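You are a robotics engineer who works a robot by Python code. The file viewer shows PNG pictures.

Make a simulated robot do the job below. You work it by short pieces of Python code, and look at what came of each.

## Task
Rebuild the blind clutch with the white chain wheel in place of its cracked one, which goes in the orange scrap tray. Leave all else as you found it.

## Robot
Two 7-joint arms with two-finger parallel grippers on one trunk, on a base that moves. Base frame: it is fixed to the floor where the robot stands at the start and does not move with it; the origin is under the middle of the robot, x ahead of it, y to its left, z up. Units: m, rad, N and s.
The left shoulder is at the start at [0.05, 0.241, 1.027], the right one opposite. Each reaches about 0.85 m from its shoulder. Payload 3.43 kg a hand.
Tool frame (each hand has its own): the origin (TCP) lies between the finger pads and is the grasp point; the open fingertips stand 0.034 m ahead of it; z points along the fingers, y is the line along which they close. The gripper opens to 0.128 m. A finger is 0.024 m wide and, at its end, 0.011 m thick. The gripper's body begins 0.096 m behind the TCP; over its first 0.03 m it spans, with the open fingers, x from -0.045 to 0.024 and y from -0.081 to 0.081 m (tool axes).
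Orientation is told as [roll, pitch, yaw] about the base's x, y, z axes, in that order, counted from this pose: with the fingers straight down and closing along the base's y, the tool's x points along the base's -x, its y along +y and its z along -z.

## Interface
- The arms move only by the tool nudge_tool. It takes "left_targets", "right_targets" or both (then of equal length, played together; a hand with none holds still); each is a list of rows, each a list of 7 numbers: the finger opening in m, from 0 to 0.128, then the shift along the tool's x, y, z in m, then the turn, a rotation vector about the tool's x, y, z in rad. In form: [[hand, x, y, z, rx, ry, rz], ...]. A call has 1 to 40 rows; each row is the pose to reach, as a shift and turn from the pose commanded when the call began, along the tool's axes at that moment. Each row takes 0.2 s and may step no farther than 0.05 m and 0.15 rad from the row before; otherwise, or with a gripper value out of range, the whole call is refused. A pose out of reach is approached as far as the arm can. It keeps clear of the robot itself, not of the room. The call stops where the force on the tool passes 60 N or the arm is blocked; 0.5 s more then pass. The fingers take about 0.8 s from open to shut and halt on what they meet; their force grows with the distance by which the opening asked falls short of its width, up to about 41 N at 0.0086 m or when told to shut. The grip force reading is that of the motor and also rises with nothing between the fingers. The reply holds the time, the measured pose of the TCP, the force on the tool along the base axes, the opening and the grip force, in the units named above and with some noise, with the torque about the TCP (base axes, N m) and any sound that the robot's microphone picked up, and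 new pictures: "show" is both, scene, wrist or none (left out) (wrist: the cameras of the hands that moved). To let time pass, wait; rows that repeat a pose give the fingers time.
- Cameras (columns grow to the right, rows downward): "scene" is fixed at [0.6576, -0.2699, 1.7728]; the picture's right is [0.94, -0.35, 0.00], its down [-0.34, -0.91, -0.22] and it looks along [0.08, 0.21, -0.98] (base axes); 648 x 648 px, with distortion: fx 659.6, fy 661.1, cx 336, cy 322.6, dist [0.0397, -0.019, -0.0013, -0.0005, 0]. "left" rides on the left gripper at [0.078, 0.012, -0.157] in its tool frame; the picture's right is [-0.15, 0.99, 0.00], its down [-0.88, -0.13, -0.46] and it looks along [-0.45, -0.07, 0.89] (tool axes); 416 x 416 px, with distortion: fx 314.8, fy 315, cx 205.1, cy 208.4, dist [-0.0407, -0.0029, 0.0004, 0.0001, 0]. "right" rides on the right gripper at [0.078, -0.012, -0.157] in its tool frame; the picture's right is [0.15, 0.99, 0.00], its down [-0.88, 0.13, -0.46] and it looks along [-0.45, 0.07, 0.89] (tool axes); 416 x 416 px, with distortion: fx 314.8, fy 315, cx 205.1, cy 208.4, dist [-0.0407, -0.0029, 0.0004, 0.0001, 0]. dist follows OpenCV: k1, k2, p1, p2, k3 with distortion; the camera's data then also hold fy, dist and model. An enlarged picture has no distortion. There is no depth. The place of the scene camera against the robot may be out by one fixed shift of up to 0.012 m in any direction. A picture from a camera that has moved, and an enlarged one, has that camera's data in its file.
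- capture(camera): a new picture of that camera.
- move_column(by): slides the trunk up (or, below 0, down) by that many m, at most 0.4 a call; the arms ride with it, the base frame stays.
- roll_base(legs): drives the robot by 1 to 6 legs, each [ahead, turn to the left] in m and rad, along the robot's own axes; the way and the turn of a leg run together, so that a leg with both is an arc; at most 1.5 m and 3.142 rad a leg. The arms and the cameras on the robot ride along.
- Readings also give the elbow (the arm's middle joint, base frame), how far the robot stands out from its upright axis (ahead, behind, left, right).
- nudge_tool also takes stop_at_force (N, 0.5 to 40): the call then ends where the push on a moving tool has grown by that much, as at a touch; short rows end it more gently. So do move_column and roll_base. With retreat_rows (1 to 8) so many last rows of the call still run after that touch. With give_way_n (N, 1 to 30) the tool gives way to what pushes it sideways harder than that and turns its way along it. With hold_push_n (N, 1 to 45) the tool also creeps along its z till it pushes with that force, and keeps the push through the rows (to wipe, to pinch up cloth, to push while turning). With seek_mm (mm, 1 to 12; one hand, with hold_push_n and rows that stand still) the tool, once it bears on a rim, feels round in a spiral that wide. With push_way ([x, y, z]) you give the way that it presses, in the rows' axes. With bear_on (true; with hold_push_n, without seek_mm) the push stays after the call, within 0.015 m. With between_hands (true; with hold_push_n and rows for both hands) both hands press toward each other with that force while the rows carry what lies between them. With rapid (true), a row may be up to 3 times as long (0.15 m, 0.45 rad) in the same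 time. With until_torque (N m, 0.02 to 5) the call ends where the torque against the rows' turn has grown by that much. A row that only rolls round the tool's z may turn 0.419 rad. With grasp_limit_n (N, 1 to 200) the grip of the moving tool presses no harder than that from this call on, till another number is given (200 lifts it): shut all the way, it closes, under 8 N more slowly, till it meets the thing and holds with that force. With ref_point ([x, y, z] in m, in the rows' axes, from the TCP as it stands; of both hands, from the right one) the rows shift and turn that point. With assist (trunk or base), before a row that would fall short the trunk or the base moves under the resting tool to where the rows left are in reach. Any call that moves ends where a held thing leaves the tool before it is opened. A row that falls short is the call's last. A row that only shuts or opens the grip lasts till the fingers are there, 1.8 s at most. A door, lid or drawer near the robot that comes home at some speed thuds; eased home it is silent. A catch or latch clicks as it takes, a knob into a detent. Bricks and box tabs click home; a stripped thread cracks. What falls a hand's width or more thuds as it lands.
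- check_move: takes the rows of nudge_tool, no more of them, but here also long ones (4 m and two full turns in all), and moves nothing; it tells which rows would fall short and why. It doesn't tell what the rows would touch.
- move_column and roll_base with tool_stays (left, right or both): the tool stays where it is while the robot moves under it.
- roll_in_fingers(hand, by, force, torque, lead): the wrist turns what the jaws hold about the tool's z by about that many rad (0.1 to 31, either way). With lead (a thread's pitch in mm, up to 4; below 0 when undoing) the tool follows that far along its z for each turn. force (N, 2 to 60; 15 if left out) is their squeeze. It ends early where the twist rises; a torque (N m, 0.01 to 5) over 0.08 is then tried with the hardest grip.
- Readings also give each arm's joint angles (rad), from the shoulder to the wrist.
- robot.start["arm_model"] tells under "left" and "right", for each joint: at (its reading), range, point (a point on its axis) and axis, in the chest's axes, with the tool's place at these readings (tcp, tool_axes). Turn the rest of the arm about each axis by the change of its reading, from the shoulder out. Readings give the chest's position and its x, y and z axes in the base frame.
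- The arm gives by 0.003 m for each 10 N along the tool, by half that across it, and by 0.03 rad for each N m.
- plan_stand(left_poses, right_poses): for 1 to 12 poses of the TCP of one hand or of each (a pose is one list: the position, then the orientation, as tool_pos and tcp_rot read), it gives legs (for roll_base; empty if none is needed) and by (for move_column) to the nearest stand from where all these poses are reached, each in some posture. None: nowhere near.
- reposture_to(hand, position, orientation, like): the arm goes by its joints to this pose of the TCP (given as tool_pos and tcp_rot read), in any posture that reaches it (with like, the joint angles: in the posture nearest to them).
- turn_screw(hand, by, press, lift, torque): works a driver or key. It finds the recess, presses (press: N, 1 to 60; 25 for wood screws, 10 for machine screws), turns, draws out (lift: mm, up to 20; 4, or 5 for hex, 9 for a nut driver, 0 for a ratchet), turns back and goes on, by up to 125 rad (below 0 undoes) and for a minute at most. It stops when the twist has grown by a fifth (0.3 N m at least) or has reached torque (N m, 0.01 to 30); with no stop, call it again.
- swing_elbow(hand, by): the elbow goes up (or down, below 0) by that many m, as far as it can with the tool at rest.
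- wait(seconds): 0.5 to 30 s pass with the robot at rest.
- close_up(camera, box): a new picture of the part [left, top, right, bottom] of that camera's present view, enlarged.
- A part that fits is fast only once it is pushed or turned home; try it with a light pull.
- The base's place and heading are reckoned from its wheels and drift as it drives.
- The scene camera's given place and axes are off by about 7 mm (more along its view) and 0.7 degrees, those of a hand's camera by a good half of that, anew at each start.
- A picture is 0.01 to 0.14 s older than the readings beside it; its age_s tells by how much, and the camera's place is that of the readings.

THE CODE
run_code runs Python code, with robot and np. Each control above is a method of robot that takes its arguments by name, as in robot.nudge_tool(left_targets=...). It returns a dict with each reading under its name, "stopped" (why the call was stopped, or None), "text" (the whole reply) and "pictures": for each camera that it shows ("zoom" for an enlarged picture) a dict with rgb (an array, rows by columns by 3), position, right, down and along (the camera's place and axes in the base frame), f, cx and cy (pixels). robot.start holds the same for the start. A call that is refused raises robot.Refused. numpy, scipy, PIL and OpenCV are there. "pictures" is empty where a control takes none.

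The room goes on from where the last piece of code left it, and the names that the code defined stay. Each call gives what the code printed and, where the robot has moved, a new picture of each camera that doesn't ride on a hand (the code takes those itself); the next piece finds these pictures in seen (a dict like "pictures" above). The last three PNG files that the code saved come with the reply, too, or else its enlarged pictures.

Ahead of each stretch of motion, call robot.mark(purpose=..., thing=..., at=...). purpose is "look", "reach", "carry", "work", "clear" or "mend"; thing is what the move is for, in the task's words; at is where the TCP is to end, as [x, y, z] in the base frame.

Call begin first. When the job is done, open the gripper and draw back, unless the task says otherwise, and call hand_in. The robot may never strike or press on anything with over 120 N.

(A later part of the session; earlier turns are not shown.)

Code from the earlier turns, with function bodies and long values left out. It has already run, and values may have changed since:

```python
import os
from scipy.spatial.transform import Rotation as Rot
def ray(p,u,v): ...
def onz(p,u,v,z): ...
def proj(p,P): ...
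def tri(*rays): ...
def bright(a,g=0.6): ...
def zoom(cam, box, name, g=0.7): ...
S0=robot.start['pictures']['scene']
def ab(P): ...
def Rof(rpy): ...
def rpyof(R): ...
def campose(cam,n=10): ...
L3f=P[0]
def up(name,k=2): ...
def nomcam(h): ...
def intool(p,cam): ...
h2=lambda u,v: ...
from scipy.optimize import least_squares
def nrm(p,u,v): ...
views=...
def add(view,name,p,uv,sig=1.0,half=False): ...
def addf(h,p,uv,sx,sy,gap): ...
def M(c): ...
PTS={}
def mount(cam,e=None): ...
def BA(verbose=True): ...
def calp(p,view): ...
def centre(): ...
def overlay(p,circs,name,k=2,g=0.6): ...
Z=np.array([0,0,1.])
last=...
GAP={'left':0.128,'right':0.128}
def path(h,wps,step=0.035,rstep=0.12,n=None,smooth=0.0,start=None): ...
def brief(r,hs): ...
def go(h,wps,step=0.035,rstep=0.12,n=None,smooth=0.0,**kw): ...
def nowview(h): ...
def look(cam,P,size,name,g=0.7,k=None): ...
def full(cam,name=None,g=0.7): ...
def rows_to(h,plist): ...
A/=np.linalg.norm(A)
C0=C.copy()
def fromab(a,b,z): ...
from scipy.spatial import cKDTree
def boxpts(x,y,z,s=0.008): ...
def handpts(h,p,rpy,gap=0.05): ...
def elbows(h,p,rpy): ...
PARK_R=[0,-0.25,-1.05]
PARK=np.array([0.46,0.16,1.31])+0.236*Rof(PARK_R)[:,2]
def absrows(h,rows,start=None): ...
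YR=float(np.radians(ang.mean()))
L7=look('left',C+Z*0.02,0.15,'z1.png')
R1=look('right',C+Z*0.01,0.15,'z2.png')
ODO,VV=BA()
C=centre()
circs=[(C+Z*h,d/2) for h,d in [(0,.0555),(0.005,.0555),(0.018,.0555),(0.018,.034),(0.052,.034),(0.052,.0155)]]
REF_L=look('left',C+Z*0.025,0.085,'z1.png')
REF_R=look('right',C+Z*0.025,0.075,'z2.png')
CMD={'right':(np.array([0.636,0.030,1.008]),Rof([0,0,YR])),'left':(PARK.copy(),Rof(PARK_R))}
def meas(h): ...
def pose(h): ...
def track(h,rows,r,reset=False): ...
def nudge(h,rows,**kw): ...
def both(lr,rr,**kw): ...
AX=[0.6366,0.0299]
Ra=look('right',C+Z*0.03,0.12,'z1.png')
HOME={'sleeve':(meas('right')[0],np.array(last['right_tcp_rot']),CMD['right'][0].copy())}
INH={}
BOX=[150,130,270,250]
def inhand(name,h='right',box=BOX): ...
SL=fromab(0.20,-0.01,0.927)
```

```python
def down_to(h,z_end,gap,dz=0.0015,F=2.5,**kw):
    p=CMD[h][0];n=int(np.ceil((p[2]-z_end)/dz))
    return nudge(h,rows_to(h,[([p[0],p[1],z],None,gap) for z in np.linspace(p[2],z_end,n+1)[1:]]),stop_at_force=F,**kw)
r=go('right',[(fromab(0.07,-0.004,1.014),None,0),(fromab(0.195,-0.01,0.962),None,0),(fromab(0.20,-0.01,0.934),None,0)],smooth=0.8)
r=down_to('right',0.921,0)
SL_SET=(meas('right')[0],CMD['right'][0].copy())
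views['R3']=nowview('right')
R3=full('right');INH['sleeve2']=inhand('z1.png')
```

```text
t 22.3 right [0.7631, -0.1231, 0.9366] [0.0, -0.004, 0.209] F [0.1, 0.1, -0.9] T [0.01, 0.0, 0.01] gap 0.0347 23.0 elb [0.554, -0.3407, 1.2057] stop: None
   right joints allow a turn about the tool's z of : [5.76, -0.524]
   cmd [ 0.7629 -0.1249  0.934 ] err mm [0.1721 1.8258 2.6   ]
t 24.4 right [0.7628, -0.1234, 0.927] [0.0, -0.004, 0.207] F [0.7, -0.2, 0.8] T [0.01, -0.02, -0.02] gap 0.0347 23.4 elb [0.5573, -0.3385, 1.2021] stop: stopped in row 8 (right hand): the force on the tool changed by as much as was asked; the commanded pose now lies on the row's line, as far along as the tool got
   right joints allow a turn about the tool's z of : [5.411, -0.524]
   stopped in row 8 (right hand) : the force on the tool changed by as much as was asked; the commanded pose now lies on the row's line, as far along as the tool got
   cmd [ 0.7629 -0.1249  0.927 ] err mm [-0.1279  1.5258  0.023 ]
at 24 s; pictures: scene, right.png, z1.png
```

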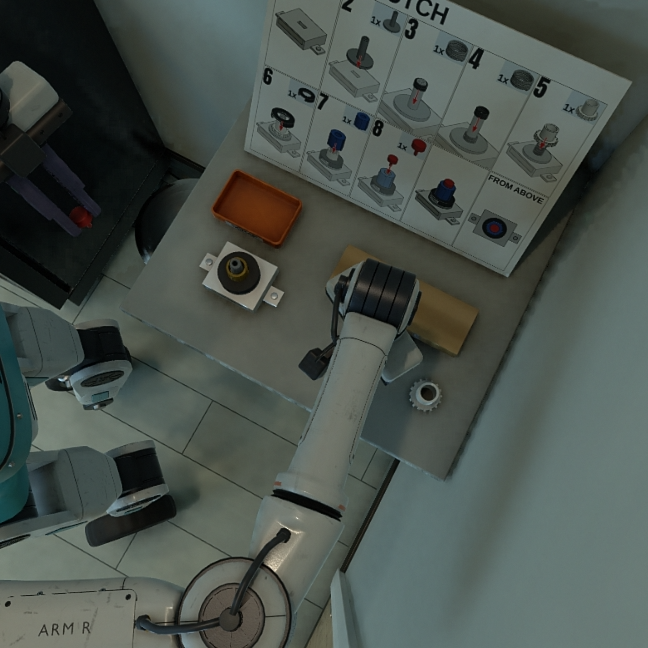

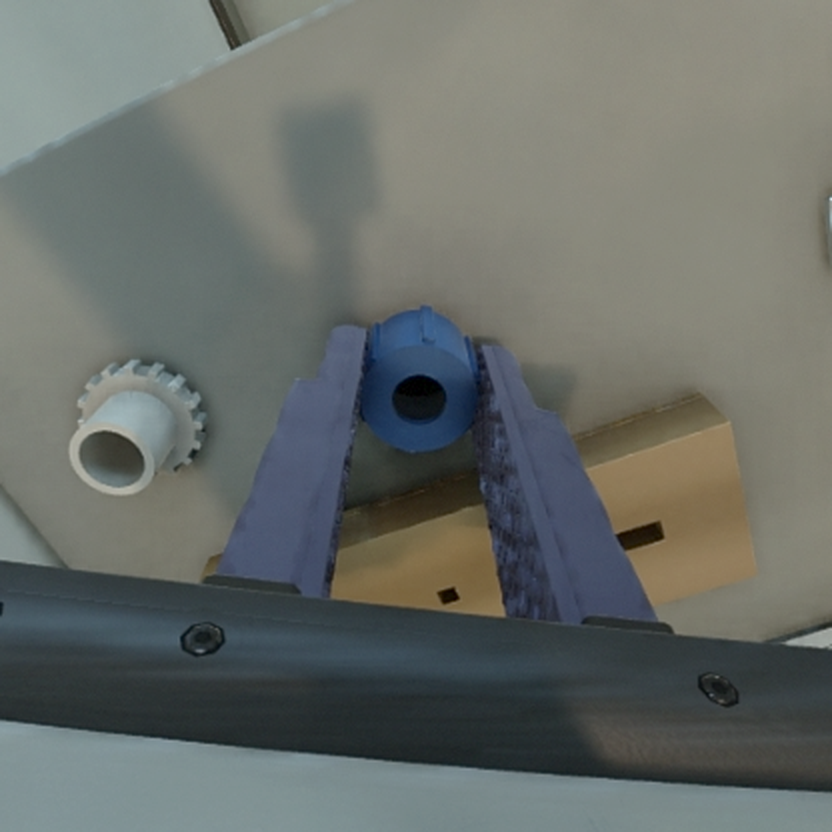

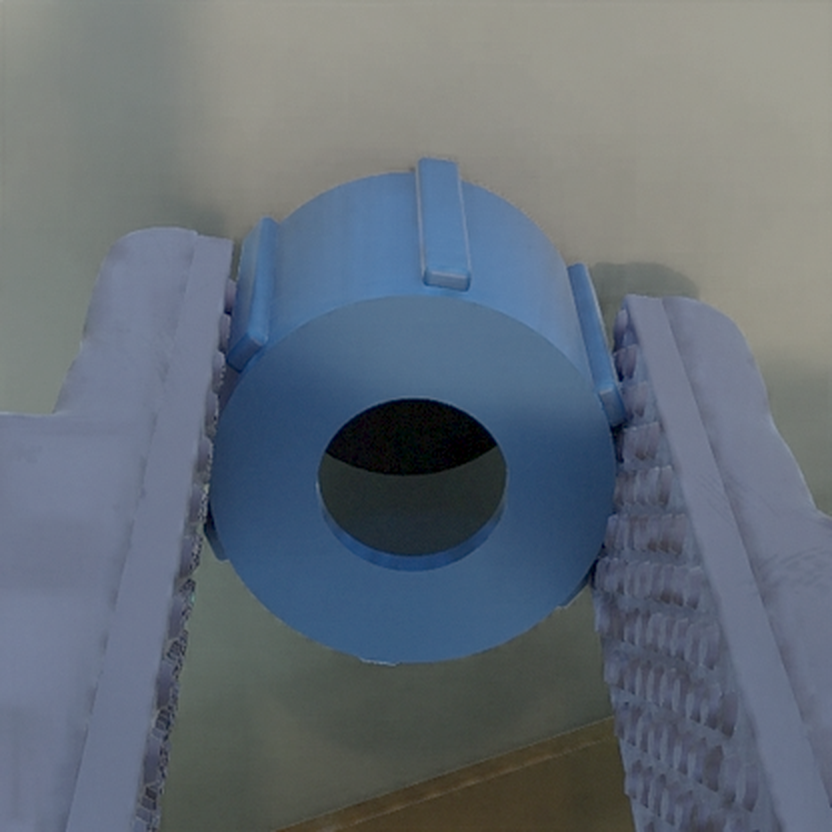

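```python
RW=calp(zoom('right',[20,165,120,265],'z1.png'),'R3');up('z1.png')
RR=calp(zoom('right',[205,160,395,350],'z2.png'),'R3');up('z2.png')
REF_L2=look('left',C+Z*0.025,0.085,'tmp.png');REF_S2=calp(zoom('scene',[190,220,298,328],'tmp.png'),'S')
os.remove('tmp.png')
robot.mark(purpose='clear',thing='blue sleeve of the blind clutch',at=[0.763,-0.124,0.965])
r=nudge('right',[[0.048,0,0,0,0,0,0]])
robot.mark(purpose='reach',thing='black cover of the blind clutch',at=AX+[0.9435])
r=go('right',[(fromab(0.20,-0.01,0.968),None,0.052),(fromab(0.085,-0.004,1.003),None,0.068),([0.6372,0.0294,1.003],None,0.068),([0.6372,0.0294,0.9415],None,0.068)],step=0.03,smooth=0.6)
Ra=look('right',C+Z*0.02,0.12,'z3.png')
```

```text
t 25.1 right [0.7628, -0.1234, 0.927] [0.0, -0.004, 0.207] F [0.6, 0.8, -1.1] T [0.01, 0.0, 0.0] gap 0.0486 0.1 elb [0.5573, -0.3385, 1.2021] stop: None
   left_mean force : [0.17, 0.25, -0.09]
   right_mean force : [0.11, -0.04, -0.08]
   right joints allow a turn about the tool's z of : [5.411, -0.524]
   cmd [ 0.7629 -0.1249  0.927 ] err mm [-0.1279  1.5258  0.023 ]
t 28.0 right [0.6368, 0.0286, 0.9404] [0.0, -0.004, 0.207] F [0.1, -0.7, -0.6] T [0.03, 0.01, -0.02] gap 0.0666 0.1 elb [0.5706, -0.259, 1.2174] stop: None
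   right joints allow a turn about the tool's z of : [5.236, -1.047]
   cmd [0.6372 0.0294 0.9415] err mm [-0.4 -0.8 -1.1]
at 28 s; pictures: scene, z1.png, z2.png, z3.png
```

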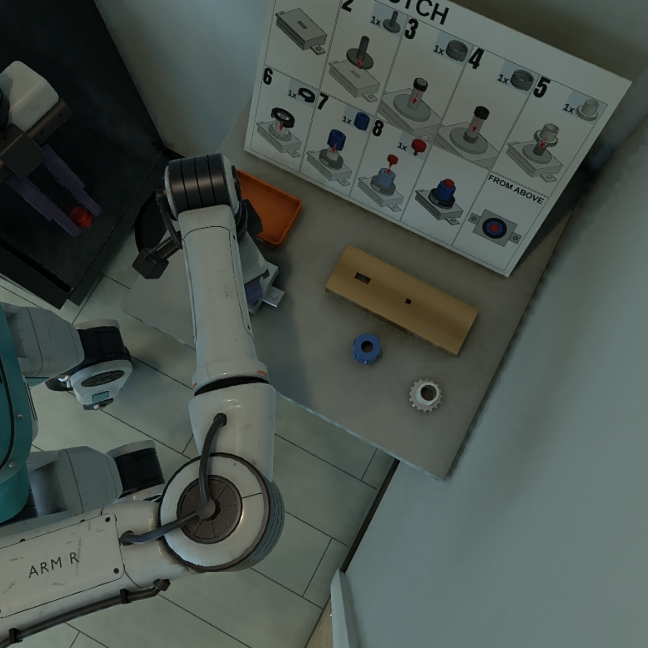

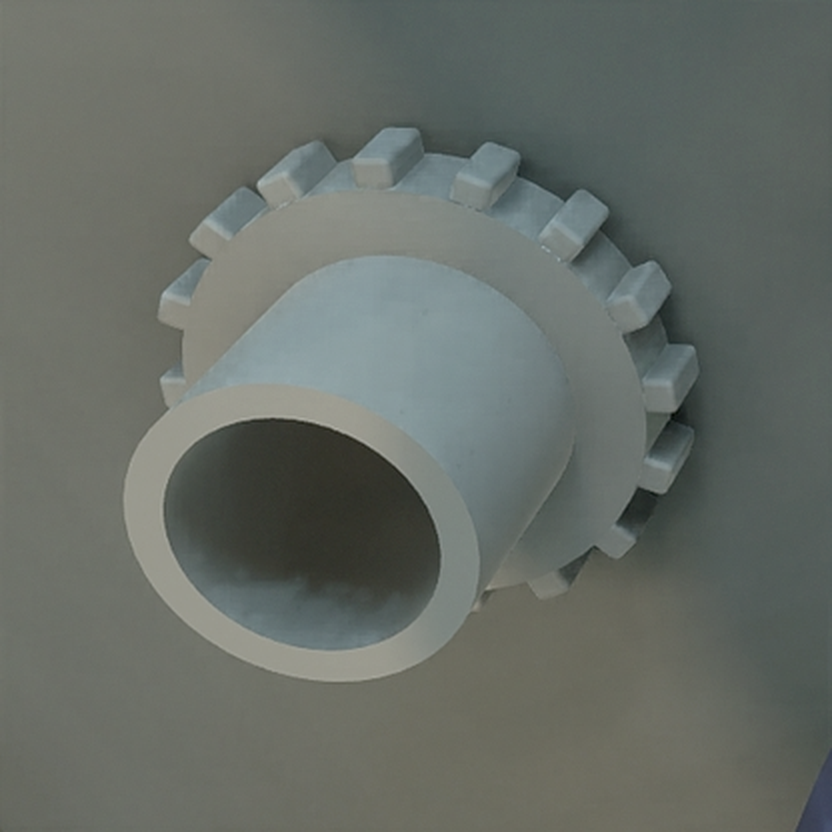

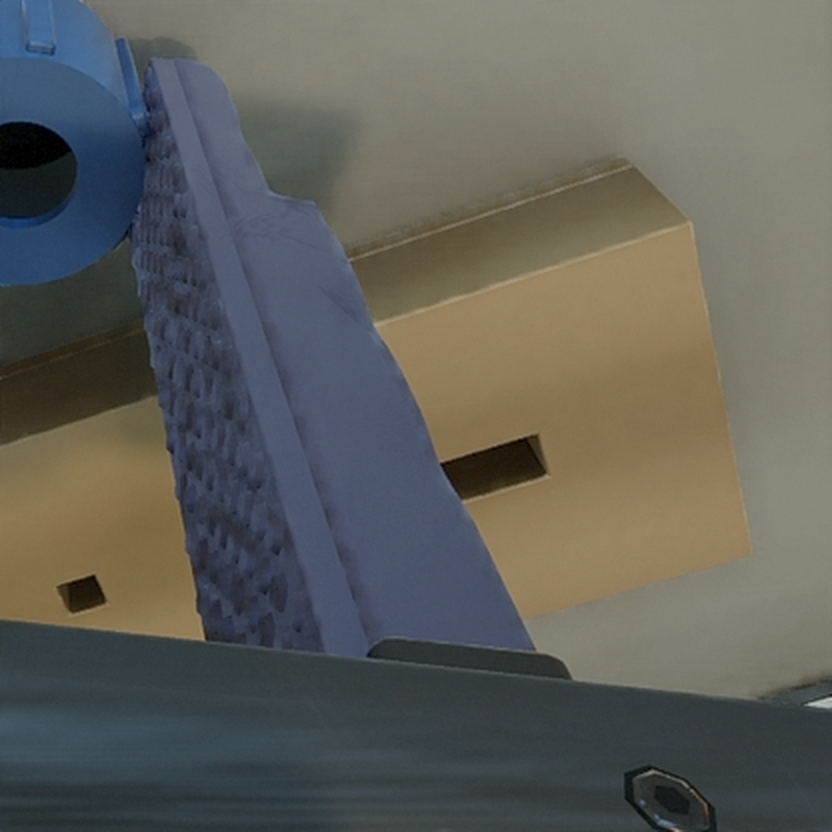

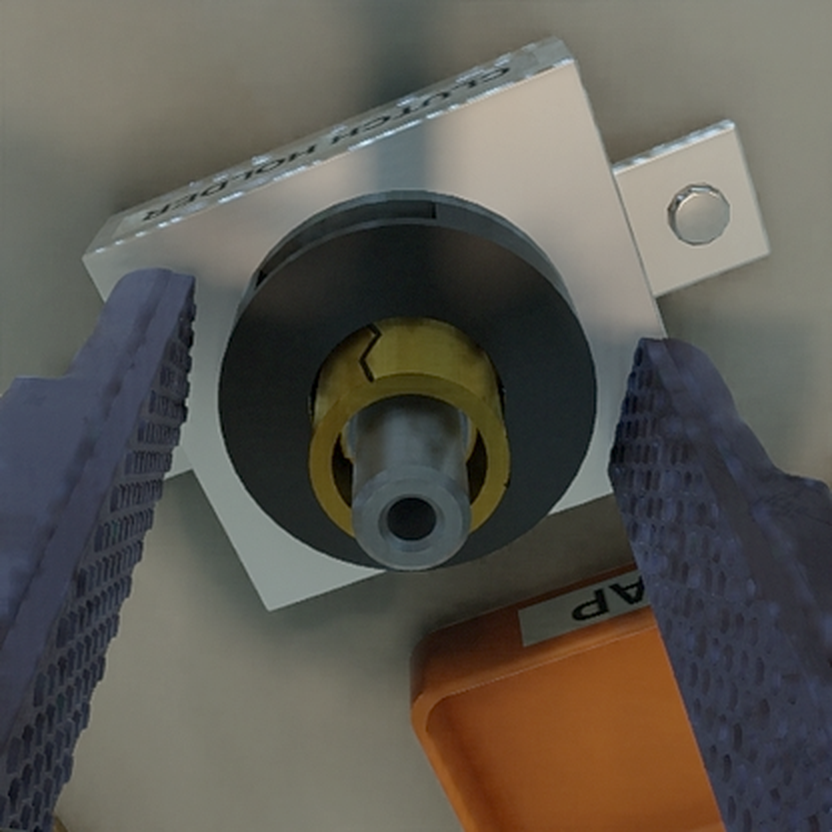

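```python
views['R4']=nowview('right')
for k,uv in dict(FL=(574,59),FR=(82,260),BR=(268,612),boltL=(699,215),earFL=(734,123),earBL=(771,253),stud=(412,519)).items(): add('R4',k,Ra,uv,half=True)
for k,uv in dict(rFL=(692,223),rBL=(751,555),hole=(81,594)).items(): add('R3',k,RR,uv,half=True)
r=nudge('right',rows_to('right',[([0.6372,0.0301,0.9438],None,0.061),([0.6372,0.0301,0.9438],None,0.0)]))
HOME['cover']=(meas('right')[0],np.array(last['right_tcp_rot']),CMD['right'][0].copy())
BOXC=[140,105,280,245]
INH['cover0']=inhand('z1.png',box=BOXC);La=look('left',C+Z*0.02,0.1,'z2.png',0.6)
```

```text
t 28.9 right [0.636, 0.0291, 0.9441] [0.0, -0.002, 0.207] F [-1.1, -2.3, 0.4] T [-0.01, 0.03, 0.01] gap 0.0553 23.0 elb [0.5701, -0.2601, 1.2208] stop: None
   right joints allow a turn about the tool's z of : [5.236, -1.047]
   cmd [0.6372 0.0301 0.9438] err mm [-1.2 -1.   0.3]
at 29 s; pictures: scene, z1.png, z2.png
```

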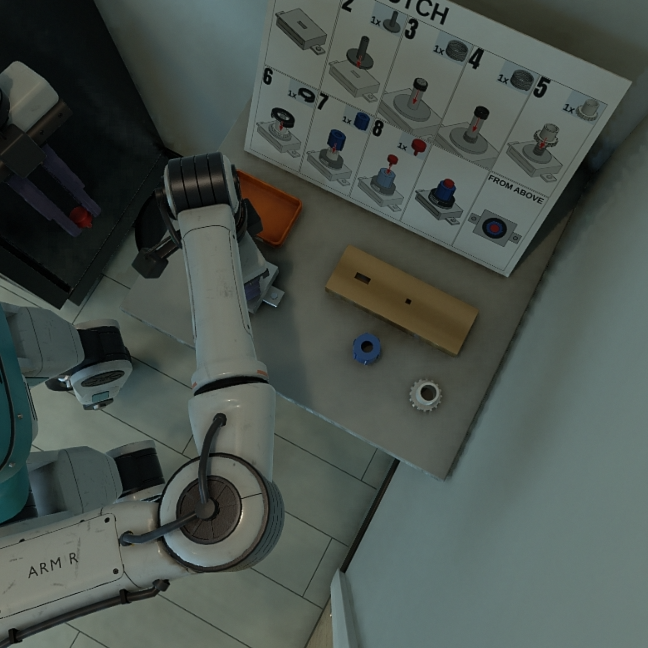

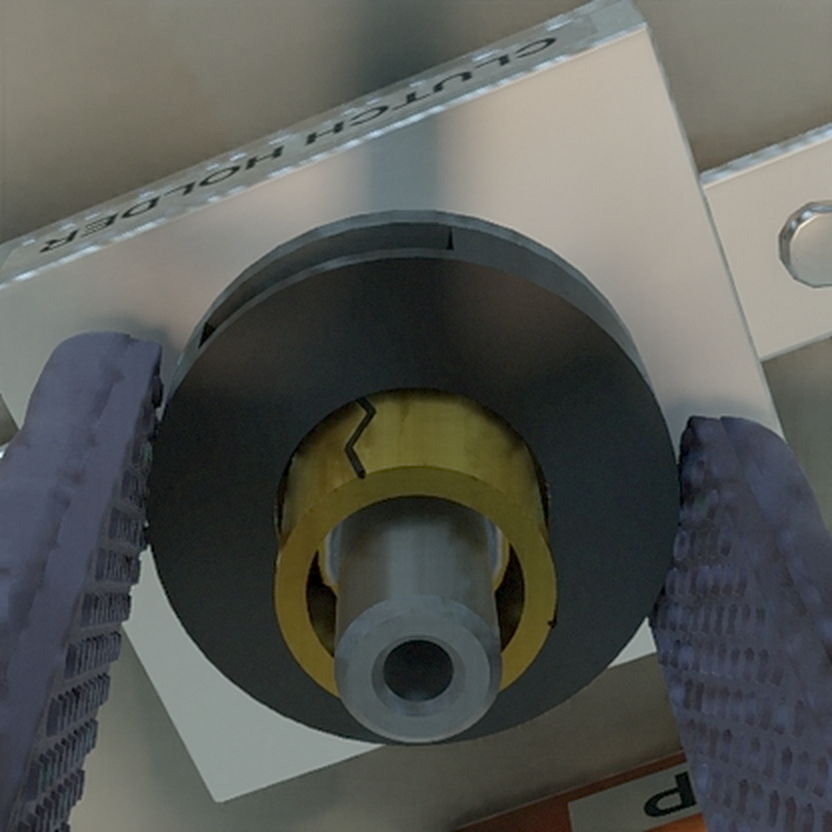

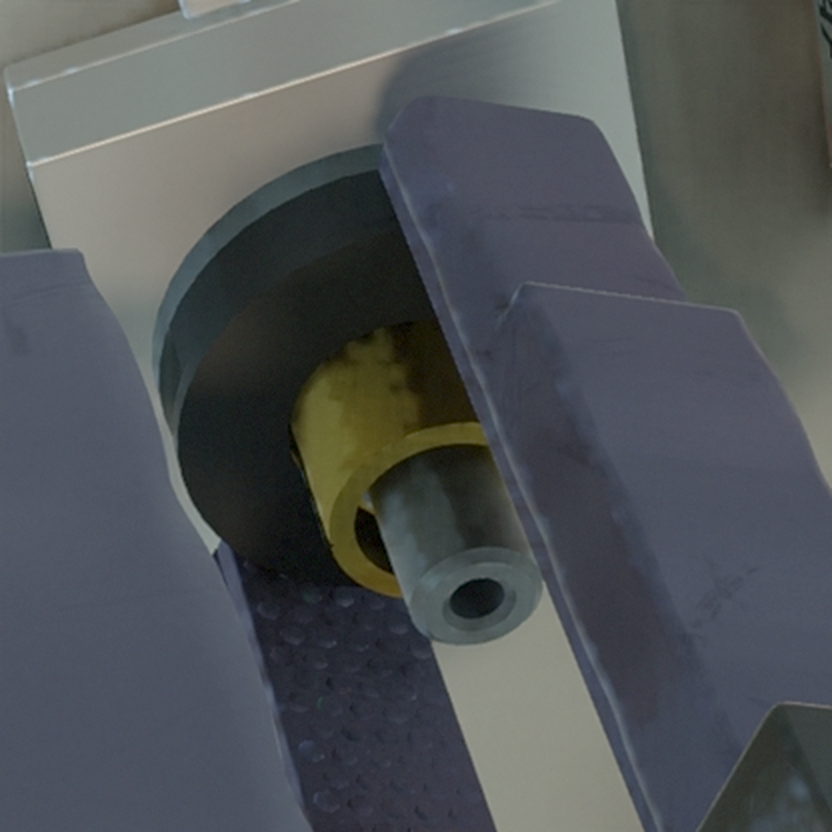

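```python
CV=fromab(0.122,-0.052,0.9175)
robot.mark(purpose='carry',thing='black cover of the blind clutch',at=[float(x) for x in CV])
r=nudge('right',rows_to('right',[([0.6370,0.0295,z],None,0) for z in [0.947,0.952,0.960,0.970]]),stop_at_force=25)
INH['cover1']=inhand('z1.png',box=BOXC);La=look('left',C+Z*0.03,0.12,'z2.png',0.6)
```

```text
t 30.4 right [0.6356, 0.0292, 0.9712] [0.0, -0.004, 0.207] F [0.6, 0.4, 0.0] T [0.0, -0.01, 0.02] gap 0.0554 23.1 elb [0.5723, -0.2638, 1.2351] stop: None
   right joints allow a turn about the tool's z of : [5.061, -1.047]
   heard : pop
   cmd [0.637  0.0295 0.97  ] err mm [-1.4 -0.3  1.2]
at 30 s; pictures: scene, z1.png, z2.png
```

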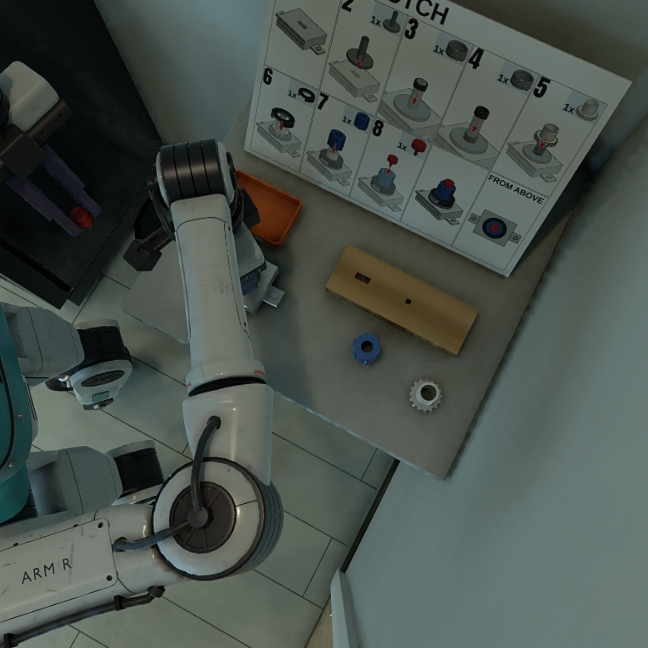

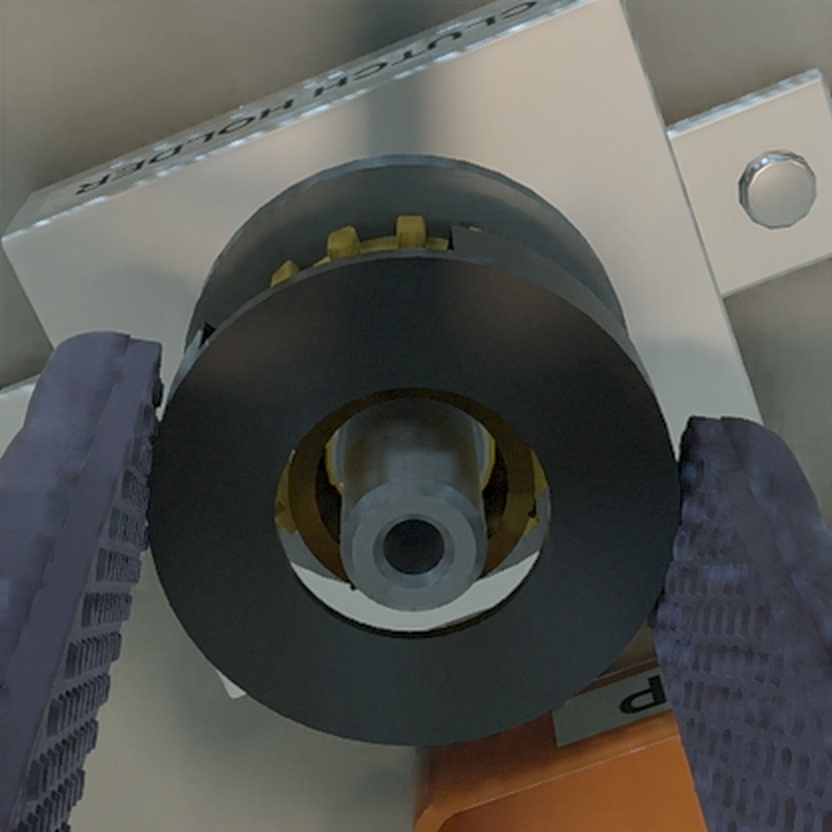

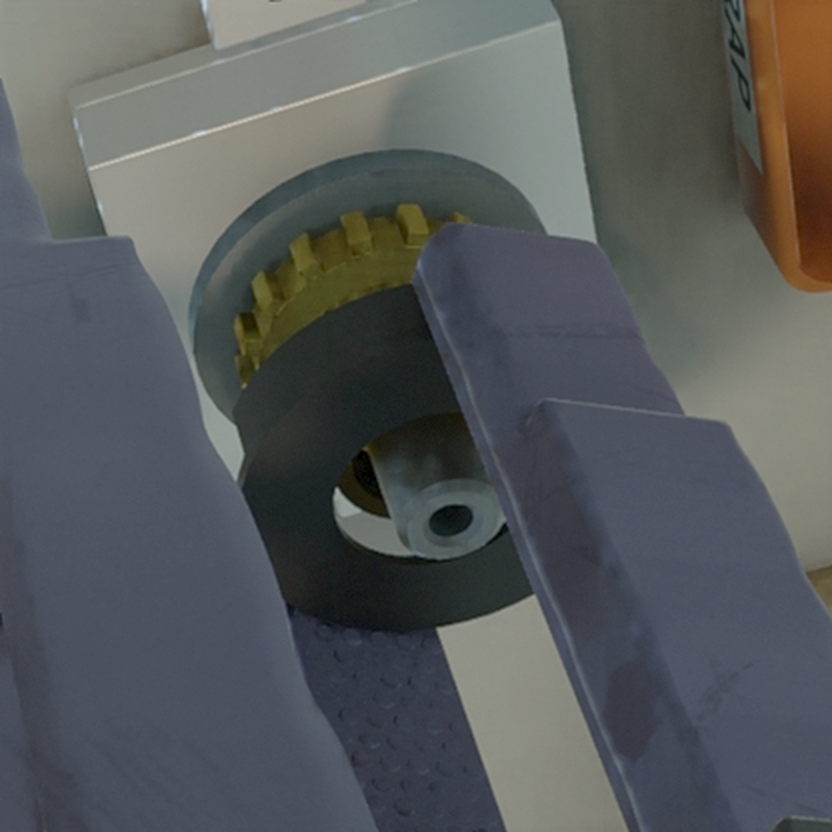

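```python
r=go('right',[([0.6370,0.0295,1.006],None,0),(fromab(0.075,-0.032,1.004),None,0),(fromab(0.122,-0.052,0.96),None,0),(fromab(0.122,-0.052,0.9215),None,0)],step=0.03,smooth=0.4)
r=down_to('right',0.910,0)
CV_SET=(meas('right')[0],CMD['right'][0].copy())
INH['cover2']=inhand('z1.png',box=BOXC)
ODO,VV=BA(False);C=centre();print(C,PTS['stud'])
REF_L3=look('left',C+Z*0.025,0.085,'z2.png')
overlay(REF_L3,[(C+Z*h,d/2) for h,d in [(0,.0555),(0.005,.0555),(0.0125,.0395),(0.0125,.027),(0.034,.027),(0.034,.021)]],'z2.png',2.4,.55)
```

```text
t 32.6 right [0.6779, -0.0934, 0.9215] [0.0, -0.004, 0.207] F [-0.1, 0.1, 0.7] T [-0.02, 0.0, 0.03] gap 0.0554 22.8 elb [0.5471, -0.3613, 1.204] stop: None
   right joints allow a turn about the tool's z of : [5.236, -0.698]
   cmd [ 0.6795 -0.0952  0.9215] err mm [-1.5783  1.7909  0.    ]
t 34.3 right [0.678, -0.095, 0.9163] [0.0, -0.004, 0.207] F [0.0, 0.5, -0.2] T [0.0, 0.0, 0.03] gap 0.0554 23.1 elb [0.5499, -0.361, 1.2045] stop: stopped in row 6 (right hand): the force on the tool changed by as much as was asked; the commanded pose now lies on the row's line, as far along as the tool got
   right joints allow a turn about the tool's z of : [5.236, -0.698]
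   stopped in row 6 (right hand) : the force on the tool changed by as much as was asked; the commanded pose now lies on the row's line, as far along as the tool got
   cmd [ 0.6795 -0.0952  0.9163] err mm [-1.4783  0.1909  0.0047]
[0.6369 0.0293 0.9012] [0.6367 0.0295 0.9524]
at 34 s; pictures: scene, z1.png, z2.png
```

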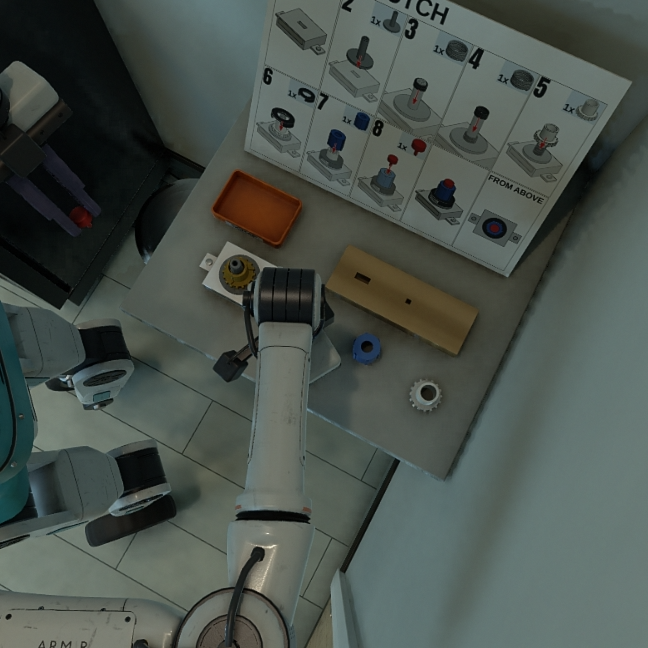

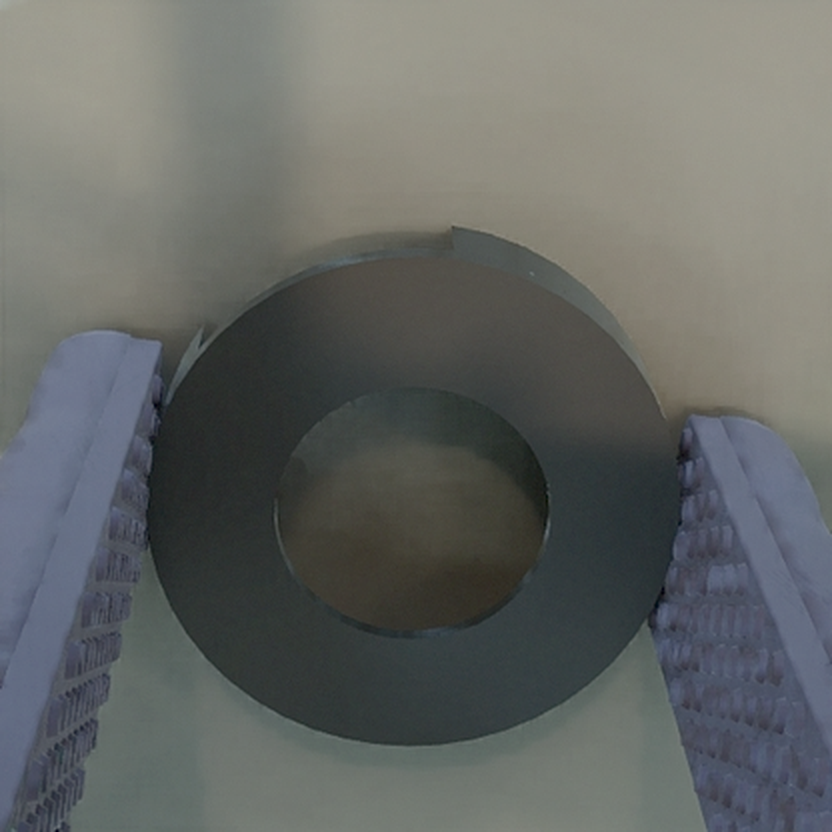

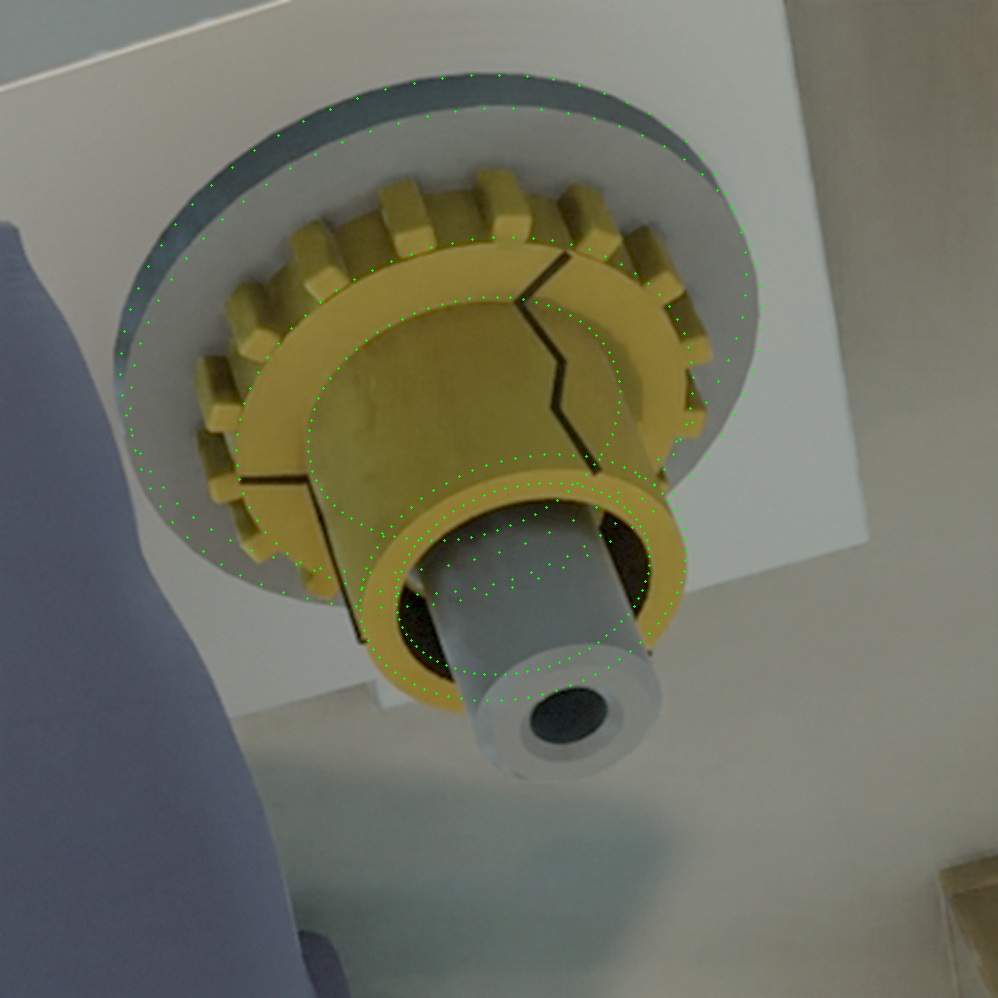

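```python
ST=calp(zoom('scene',[200,155,310,265],'z1.png'),'S')
tr=[ab(onz(ST,*uv,0.90)) for uv in [(213,76),(612,266),(462,537),(58,326)]];print(np.array(tr),np.mean(tr,0))
robot.mark(purpose='clear',thing='black cover of the blind clutch',at=[0.679,-0.095,0.95])
r=nudge('right',[[0.068,0,0,0,0,0,0]])
AXC=[0.6375,0.0295]
robot.mark(purpose='reach',thing='cracked chain wheel',at=[0.6368,0.0294,0.953])
r=go('right',[(fromab(0.122,-0.052,0.95),None,0.068),(fromab(0.07,-0.03,1.003),None,0.05),(AXC+[1.003],None,0.04),(AXC+[0.9535],None,0.04)],step=0.03,smooth=0.5)
Ra=look('right',C+Z*0.02,0.12,'z1.png')
```

```text
[[-0.0826  0.1354  0.9   ]
 [ 0.0256  0.1375  0.9   ]
 [ 0.0269  0.0611  0.9   ]
 [-0.0831  0.0623  0.9   ]] [-0.0283  0.0991  0.9   ]
t 35.0 right [0.678, -0.0951, 0.9163] [0.0, -0.004, 0.207] F [-0.5, 1.1, 0.0] T [0.0, 0.01, 0.0] gap 0.0683 0.0 elb [0.5499, -0.361, 1.2045] stop: None
   left_mean force : [-0.06, 0.4, 0.2]
   right_mean force : [0.02, 0.07, 0.11]
   right joints allow a turn about the tool's z of : [5.236, -0.698]
   cmd [ 0.6795 -0.0952  0.9163] err mm [-1.4783  0.0909  0.0047]
t 37.4 right [0.6366, 0.0311, 0.9529] [0.0, -0.002, 0.205] F [-1.3, 0.7, -0.1] T [-0.01, -0.01, 0.0] gap 0.0404 0.1 elb [0.5695, -0.2592, 1.2233] stop: None
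   right joints allow a turn about the tool's z of : [5.236, -1.047]
   cmd [0.6375 0.0295 0.9535] err mm [-0.9  1.6 -0.6]
at 37 s; pictures: scene, z1.png
```

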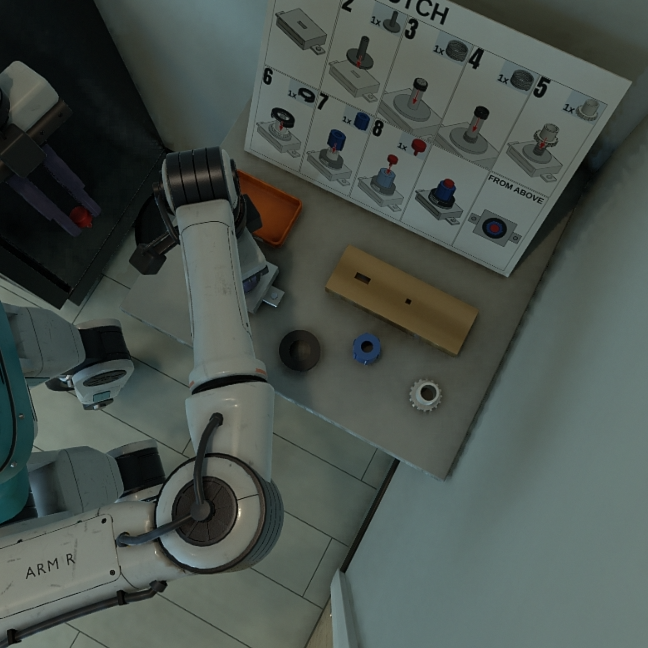

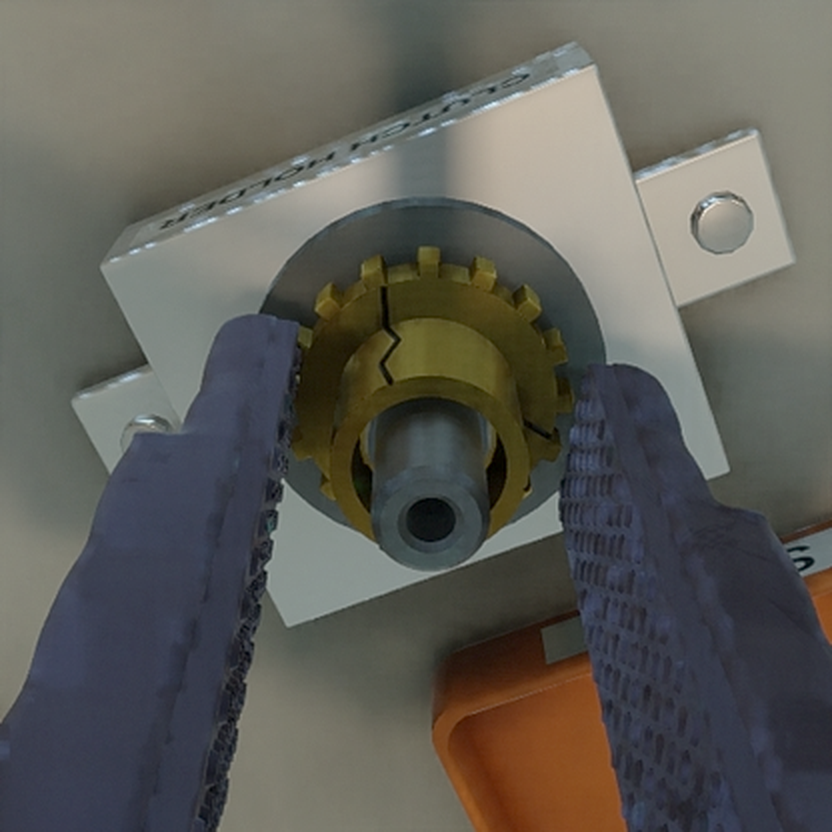

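```python
def locate(h,p,feats):
    names=list(feats);uv=np.array([h2(*feats[n]) for n in names]);X=np.array([PTS[n] for n in names]);t,Rt=meas(h)
    def cam(x): return calp(p,(h,t+x[:3],rpyof(Rot.from_rotvec(x[3:]).as_matrix()@Rt),False))
    s=least_squares(lambda x:np.concatenate([(proj(cam(x),X)-uv).ravel()/0.7,x[3:]/0.002]),np.zeros(6),x_scale=0.001)
    print('seen tcp',t+s.x[:3],'minus reading mm',s.x[:3]*1000,'rot',s.x[3:],'rms',np.sqrt(np.mean(s.fun**2)).round(2));return t+s.x[:3],cam(s.x)
f5=dict(FL=(594,63),FR=(99,268),BR=(287,628),BL=(730,472),boltL=(722,223),earFL=(756,131),earBL=(795,262),earFR=(70,403),stud=(431,520))
locate('right',Ra,f5)
for k,v in VV.items(): print(k,v*1000)
print(last['text'])
```

```text
seen tcp [0.6367 0.0301 0.9529] minus reading mm [ 0.1112 -0.9656 -0.0113] rot [ 0.0012  0.0005 -0.0002] rms 0.43
L0 [ 0.0048 -0.013  -0.0581 -0.049   0.0501  0.0688]
L1 [ 0.1835 -0.4589  0.3473 -0.4729 -0.1834  0.0304]
L2 [-0.1264  0.2313  0.0322  0.1473  0.0689 -0.003 ]
L3 [-0.1644 -0.3091 -0.0015 -0.1671  0.0852  0.1634]
L4 [ 0.2218  0.1219  0.0299  0.1233 -0.2536  0.1182]
R1 [ 0.207  -0.3853 -0.2102 -0.2937 -0.1785  0.1878]
R2 [-0.0645  0.0619 -0.3208  0.0749  0.0348 -0.0185]
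R3 [-0.1715 -0.1953 -0.1809 -0.1082  0.0177  0.1234]
R4 [-0.0933  0.9359  0.3681  0.3335  0.1235 -0.1385]
t: 37.4
left_tool_pos: [0.4888, 0.1102, 1.0818]
left_tcp_rot: [0.001, -0.249, -1.045]
left_wrist_force: [-0.2, -0.3, -0.4]
left_ft_torque: [-0.01, 0.0, -0.01]
left_finger_gap: 0.0202
left_finger_force: 41.0
left_joint angles: [1.773, 0.805, -1.218, 2.443, 1.899, -1.573, 0.648]
left_elbow: [0.482, 0.4509, 1.246]
right_tool_pos: [0.6366, 0.0311, 0.9529]
right_tcp_rot: [0.0, -0.002, 0.205]
right_wrist_force: [-1.3, 0.7, -0.1]
right_ft_torque: [-0.01, -0.01, 0.0]
right_finger_gap: 0.0404
right_finger_force: 0.1
right_joint angles: [1.695, 0.131, -1.719, 1.557, -1.445, 1.442, -1.936]
right_elbow: [0.5695, -0.2592, 1.2233]
right joints allow a turn about the tool's z of: [5.236, -1.047]
trunk travel left (down, up): [-0.361, 0.04]
robot x, y, heading: [0.2112, 0.0011, 0.008]
stands out: [0.473, 0.28, 0.518, 0.318]
chest position: [0.2106, 0.0007, 1.1903]
chest axes: [[1.0, 0.0028, 0.0], [-0.0028, 1.0, 0.0], [0.0, 0.0, 1.0]]
at 37 s; pictures: none, as the robot has not moved
```

```python
views['R5']=nowview('right')
for k,uv in f5.items(): add('R5',k,Ra,uv,half=True)
r=nudge('right',[[0.0,0,0,0,0,0,0]])
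HOME['wheel']=(meas('right')[0],np.array(last['right_tcp_rot']),CMD['right'][0].copy())
INH['wheel0']=inhand('z1.png')
TR=fromab(-0.026,0.099,0.93)
robot.mark(purpose='carry',thing='cracked chain wheel',at=[float(x) for x in TR])
r=nudge('right',rows_to('right',[([0.6377,0.0293,z],None,0) for z in [0.957,0.963,0.972,0.984,0.998,1.012]]),stop_at_force=25)
INH['wheel1']=inhand('z2.png');La=look('left',C+Z*0.035,0.12,'z3.png',0.6)
```

```text
t 38.6 right [0.6384, 0.0306, 0.9538] [0.0, -0.002, 0.205] F [-0.5, 0.2, -0.5] T [-0.02, 0.03, 0.01] gap 0.0257 23.8 elb [0.5695, -0.2592, 1.2233] stop: None
   left_mean force : [-0.16, -0.16, -0.23]
   right_mean force : [0.07, -0.36, 0.14]
   right joints allow a turn about the tool's z of : [5.236, -1.047]
   cmd [0.6375 0.0295 0.9535] err mm [0.9 1.1 0.3]
t 41.4 right [0.6375, 0.0296, 1.0131] [0.0, -0.002, 0.205] F [0.0, 0.1, 0.6] T [0.0, -0.02, 0.0] gap 0.0257 23.7 elb [0.5687, -0.2617, 1.2521] stop: None
   right joints allow a turn about the tool's z of : [5.411, -1.047]
   cmd [0.6377 0.0293 1.012 ] err mm [-0.2  0.3  1.1]
at 41 s; pictures: scene, z1.png, z2.png, z3.png
```

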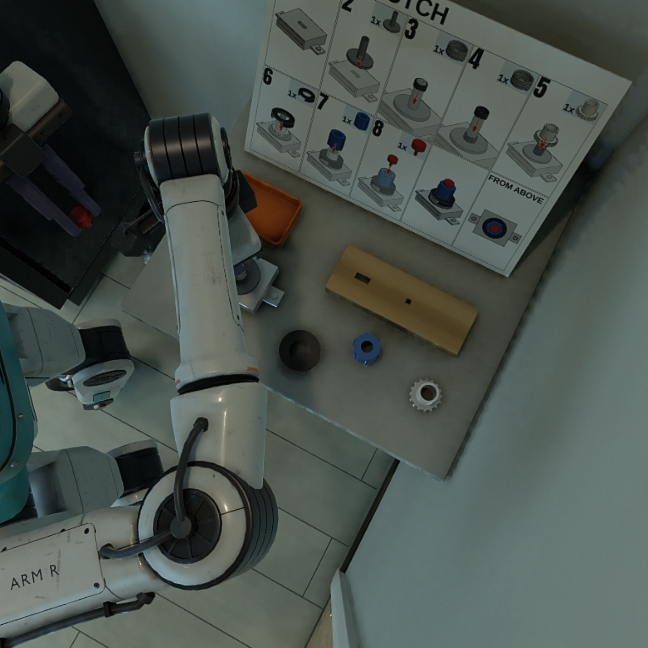

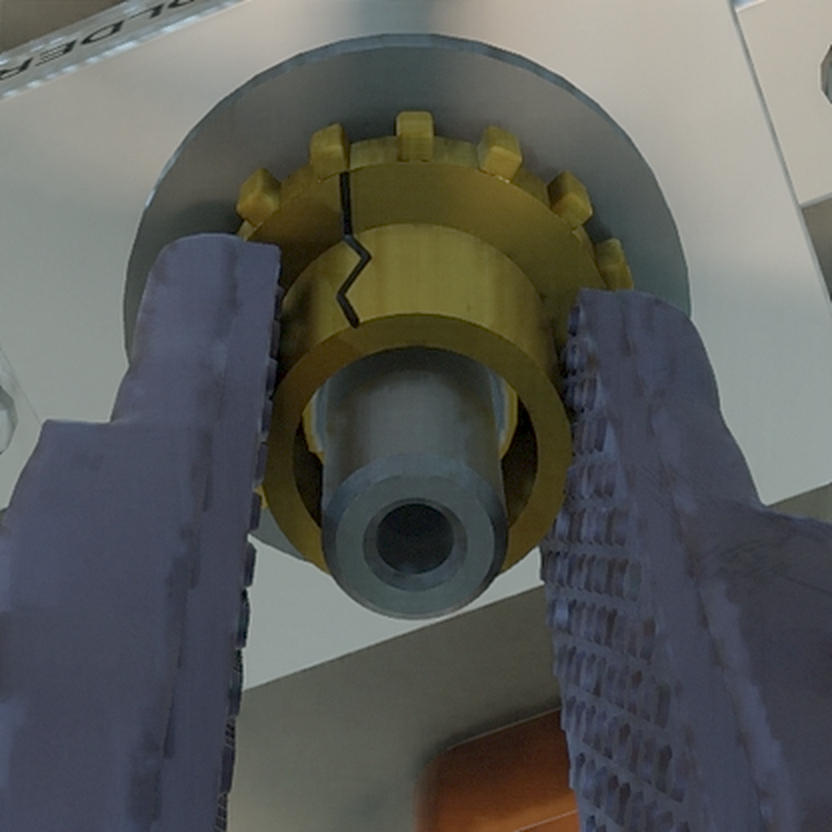

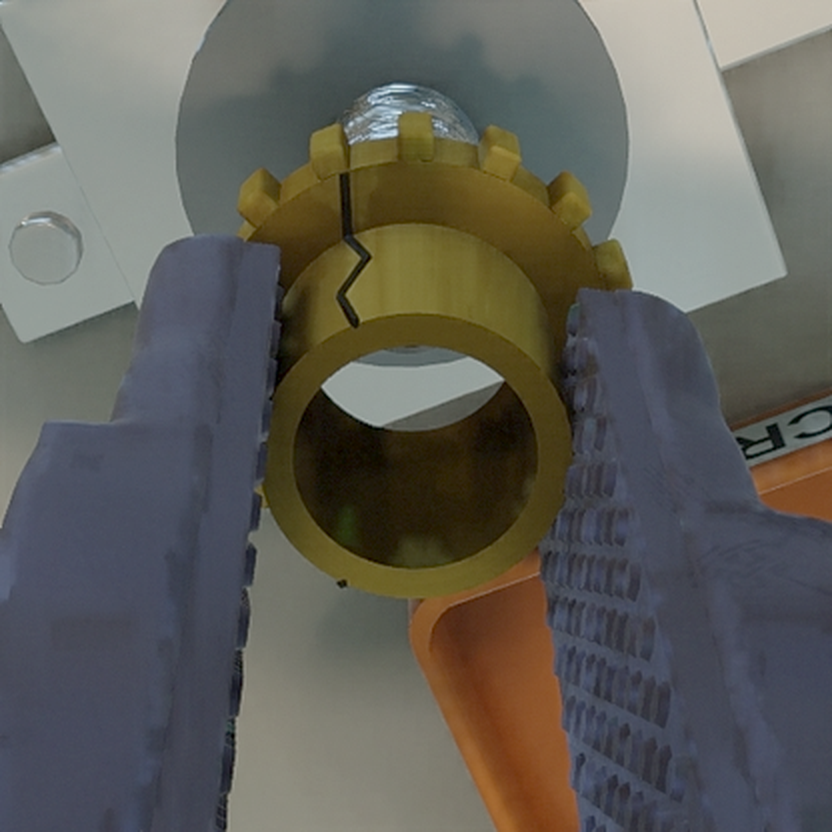

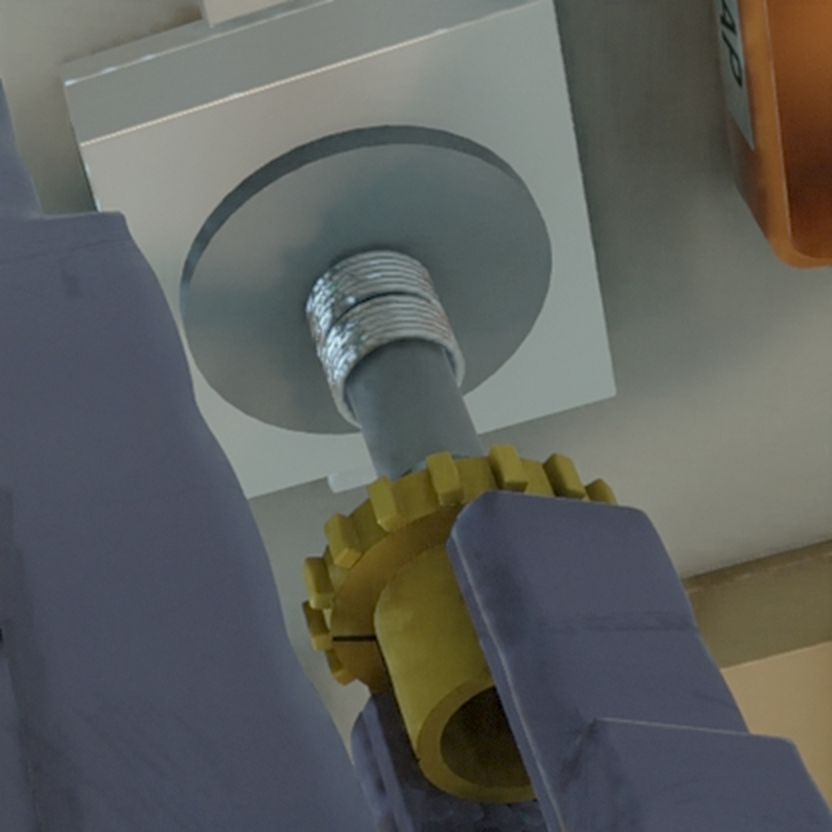

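```python
lf=calp(L3f,'L1');s0=calp(S0,'S')
pb=ab(onz(lf,*h2(738,246),0.88));print(pb)
def ona(p,u,v,a):
    o,d=ray(p,u,v);return o+d*(a-(o-C0)@A)/(d@A)
e1=ab(ona(lf,*h2(831,320),pb[0]));e2=ab(ona(s0,268,0,ab(onz(s0,245,150,.88))[0]));print(e1,e2)
slope=min((e1[1]-pb[1])/(e1[2]-.88),(e2[1]-pb[1])/(e2[2]-.88));print(slope)
H=np.array([ab(p) for p in handpts('right',fromab(-0.026,0.099,0.928),[0,0,YR],0.04)])
cl=np.min(0.17+(H[:,2]-.88)*slope-H[:,1]);print('poster clearance',cl,'left hand',cKDTree(handpts('left',PARK,PARK_R,.02)).query(handpts('right',fromab(-0.026,0.099,1.0),[0,0,YR],0.04))[0].min())
assert cl>0.015
r=go('right',[(fromab(-0.016,0.06,1.010),None,0),(fromab(-0.026,0.099,0.985),None,0),(fromab(-0.026,0.099,0.95),None,0)],step=0.028,smooth=0.5)
INH['wheel2']=look('right',fromab(-0.026,0.099,0.9),0.16,'z1.png');La=look('left',fromab(-0.026,0.099,0.9),0.16,'z2.png')
```

```text
[-0.0925  0.1733  0.88  ]
[-0.0925  0.2133  0.9311] [-0.0921  0.2785  1.0744]
0.5416253038280697
poster clearance 0.046414759466273325 left hand 0.029777617939778876
t 43.2 right [0.6927, 0.1156, 0.9498] [0.0, -0.002, 0.205] F [0.4, -0.1, 0.1] T [0.01, 0.03, 0.0] gap 0.0257 23.6 elb [0.5593, -0.1532, 1.2078] stop: None
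   right joints allow a turn about the tool's z of : [5.236, -0.698]
   cmd [0.6923 0.1159 0.95  ] err mm [ 0.3592 -0.2531 -0.2   ]
at 43 s; pictures: scene, z1.png, z2.png
```

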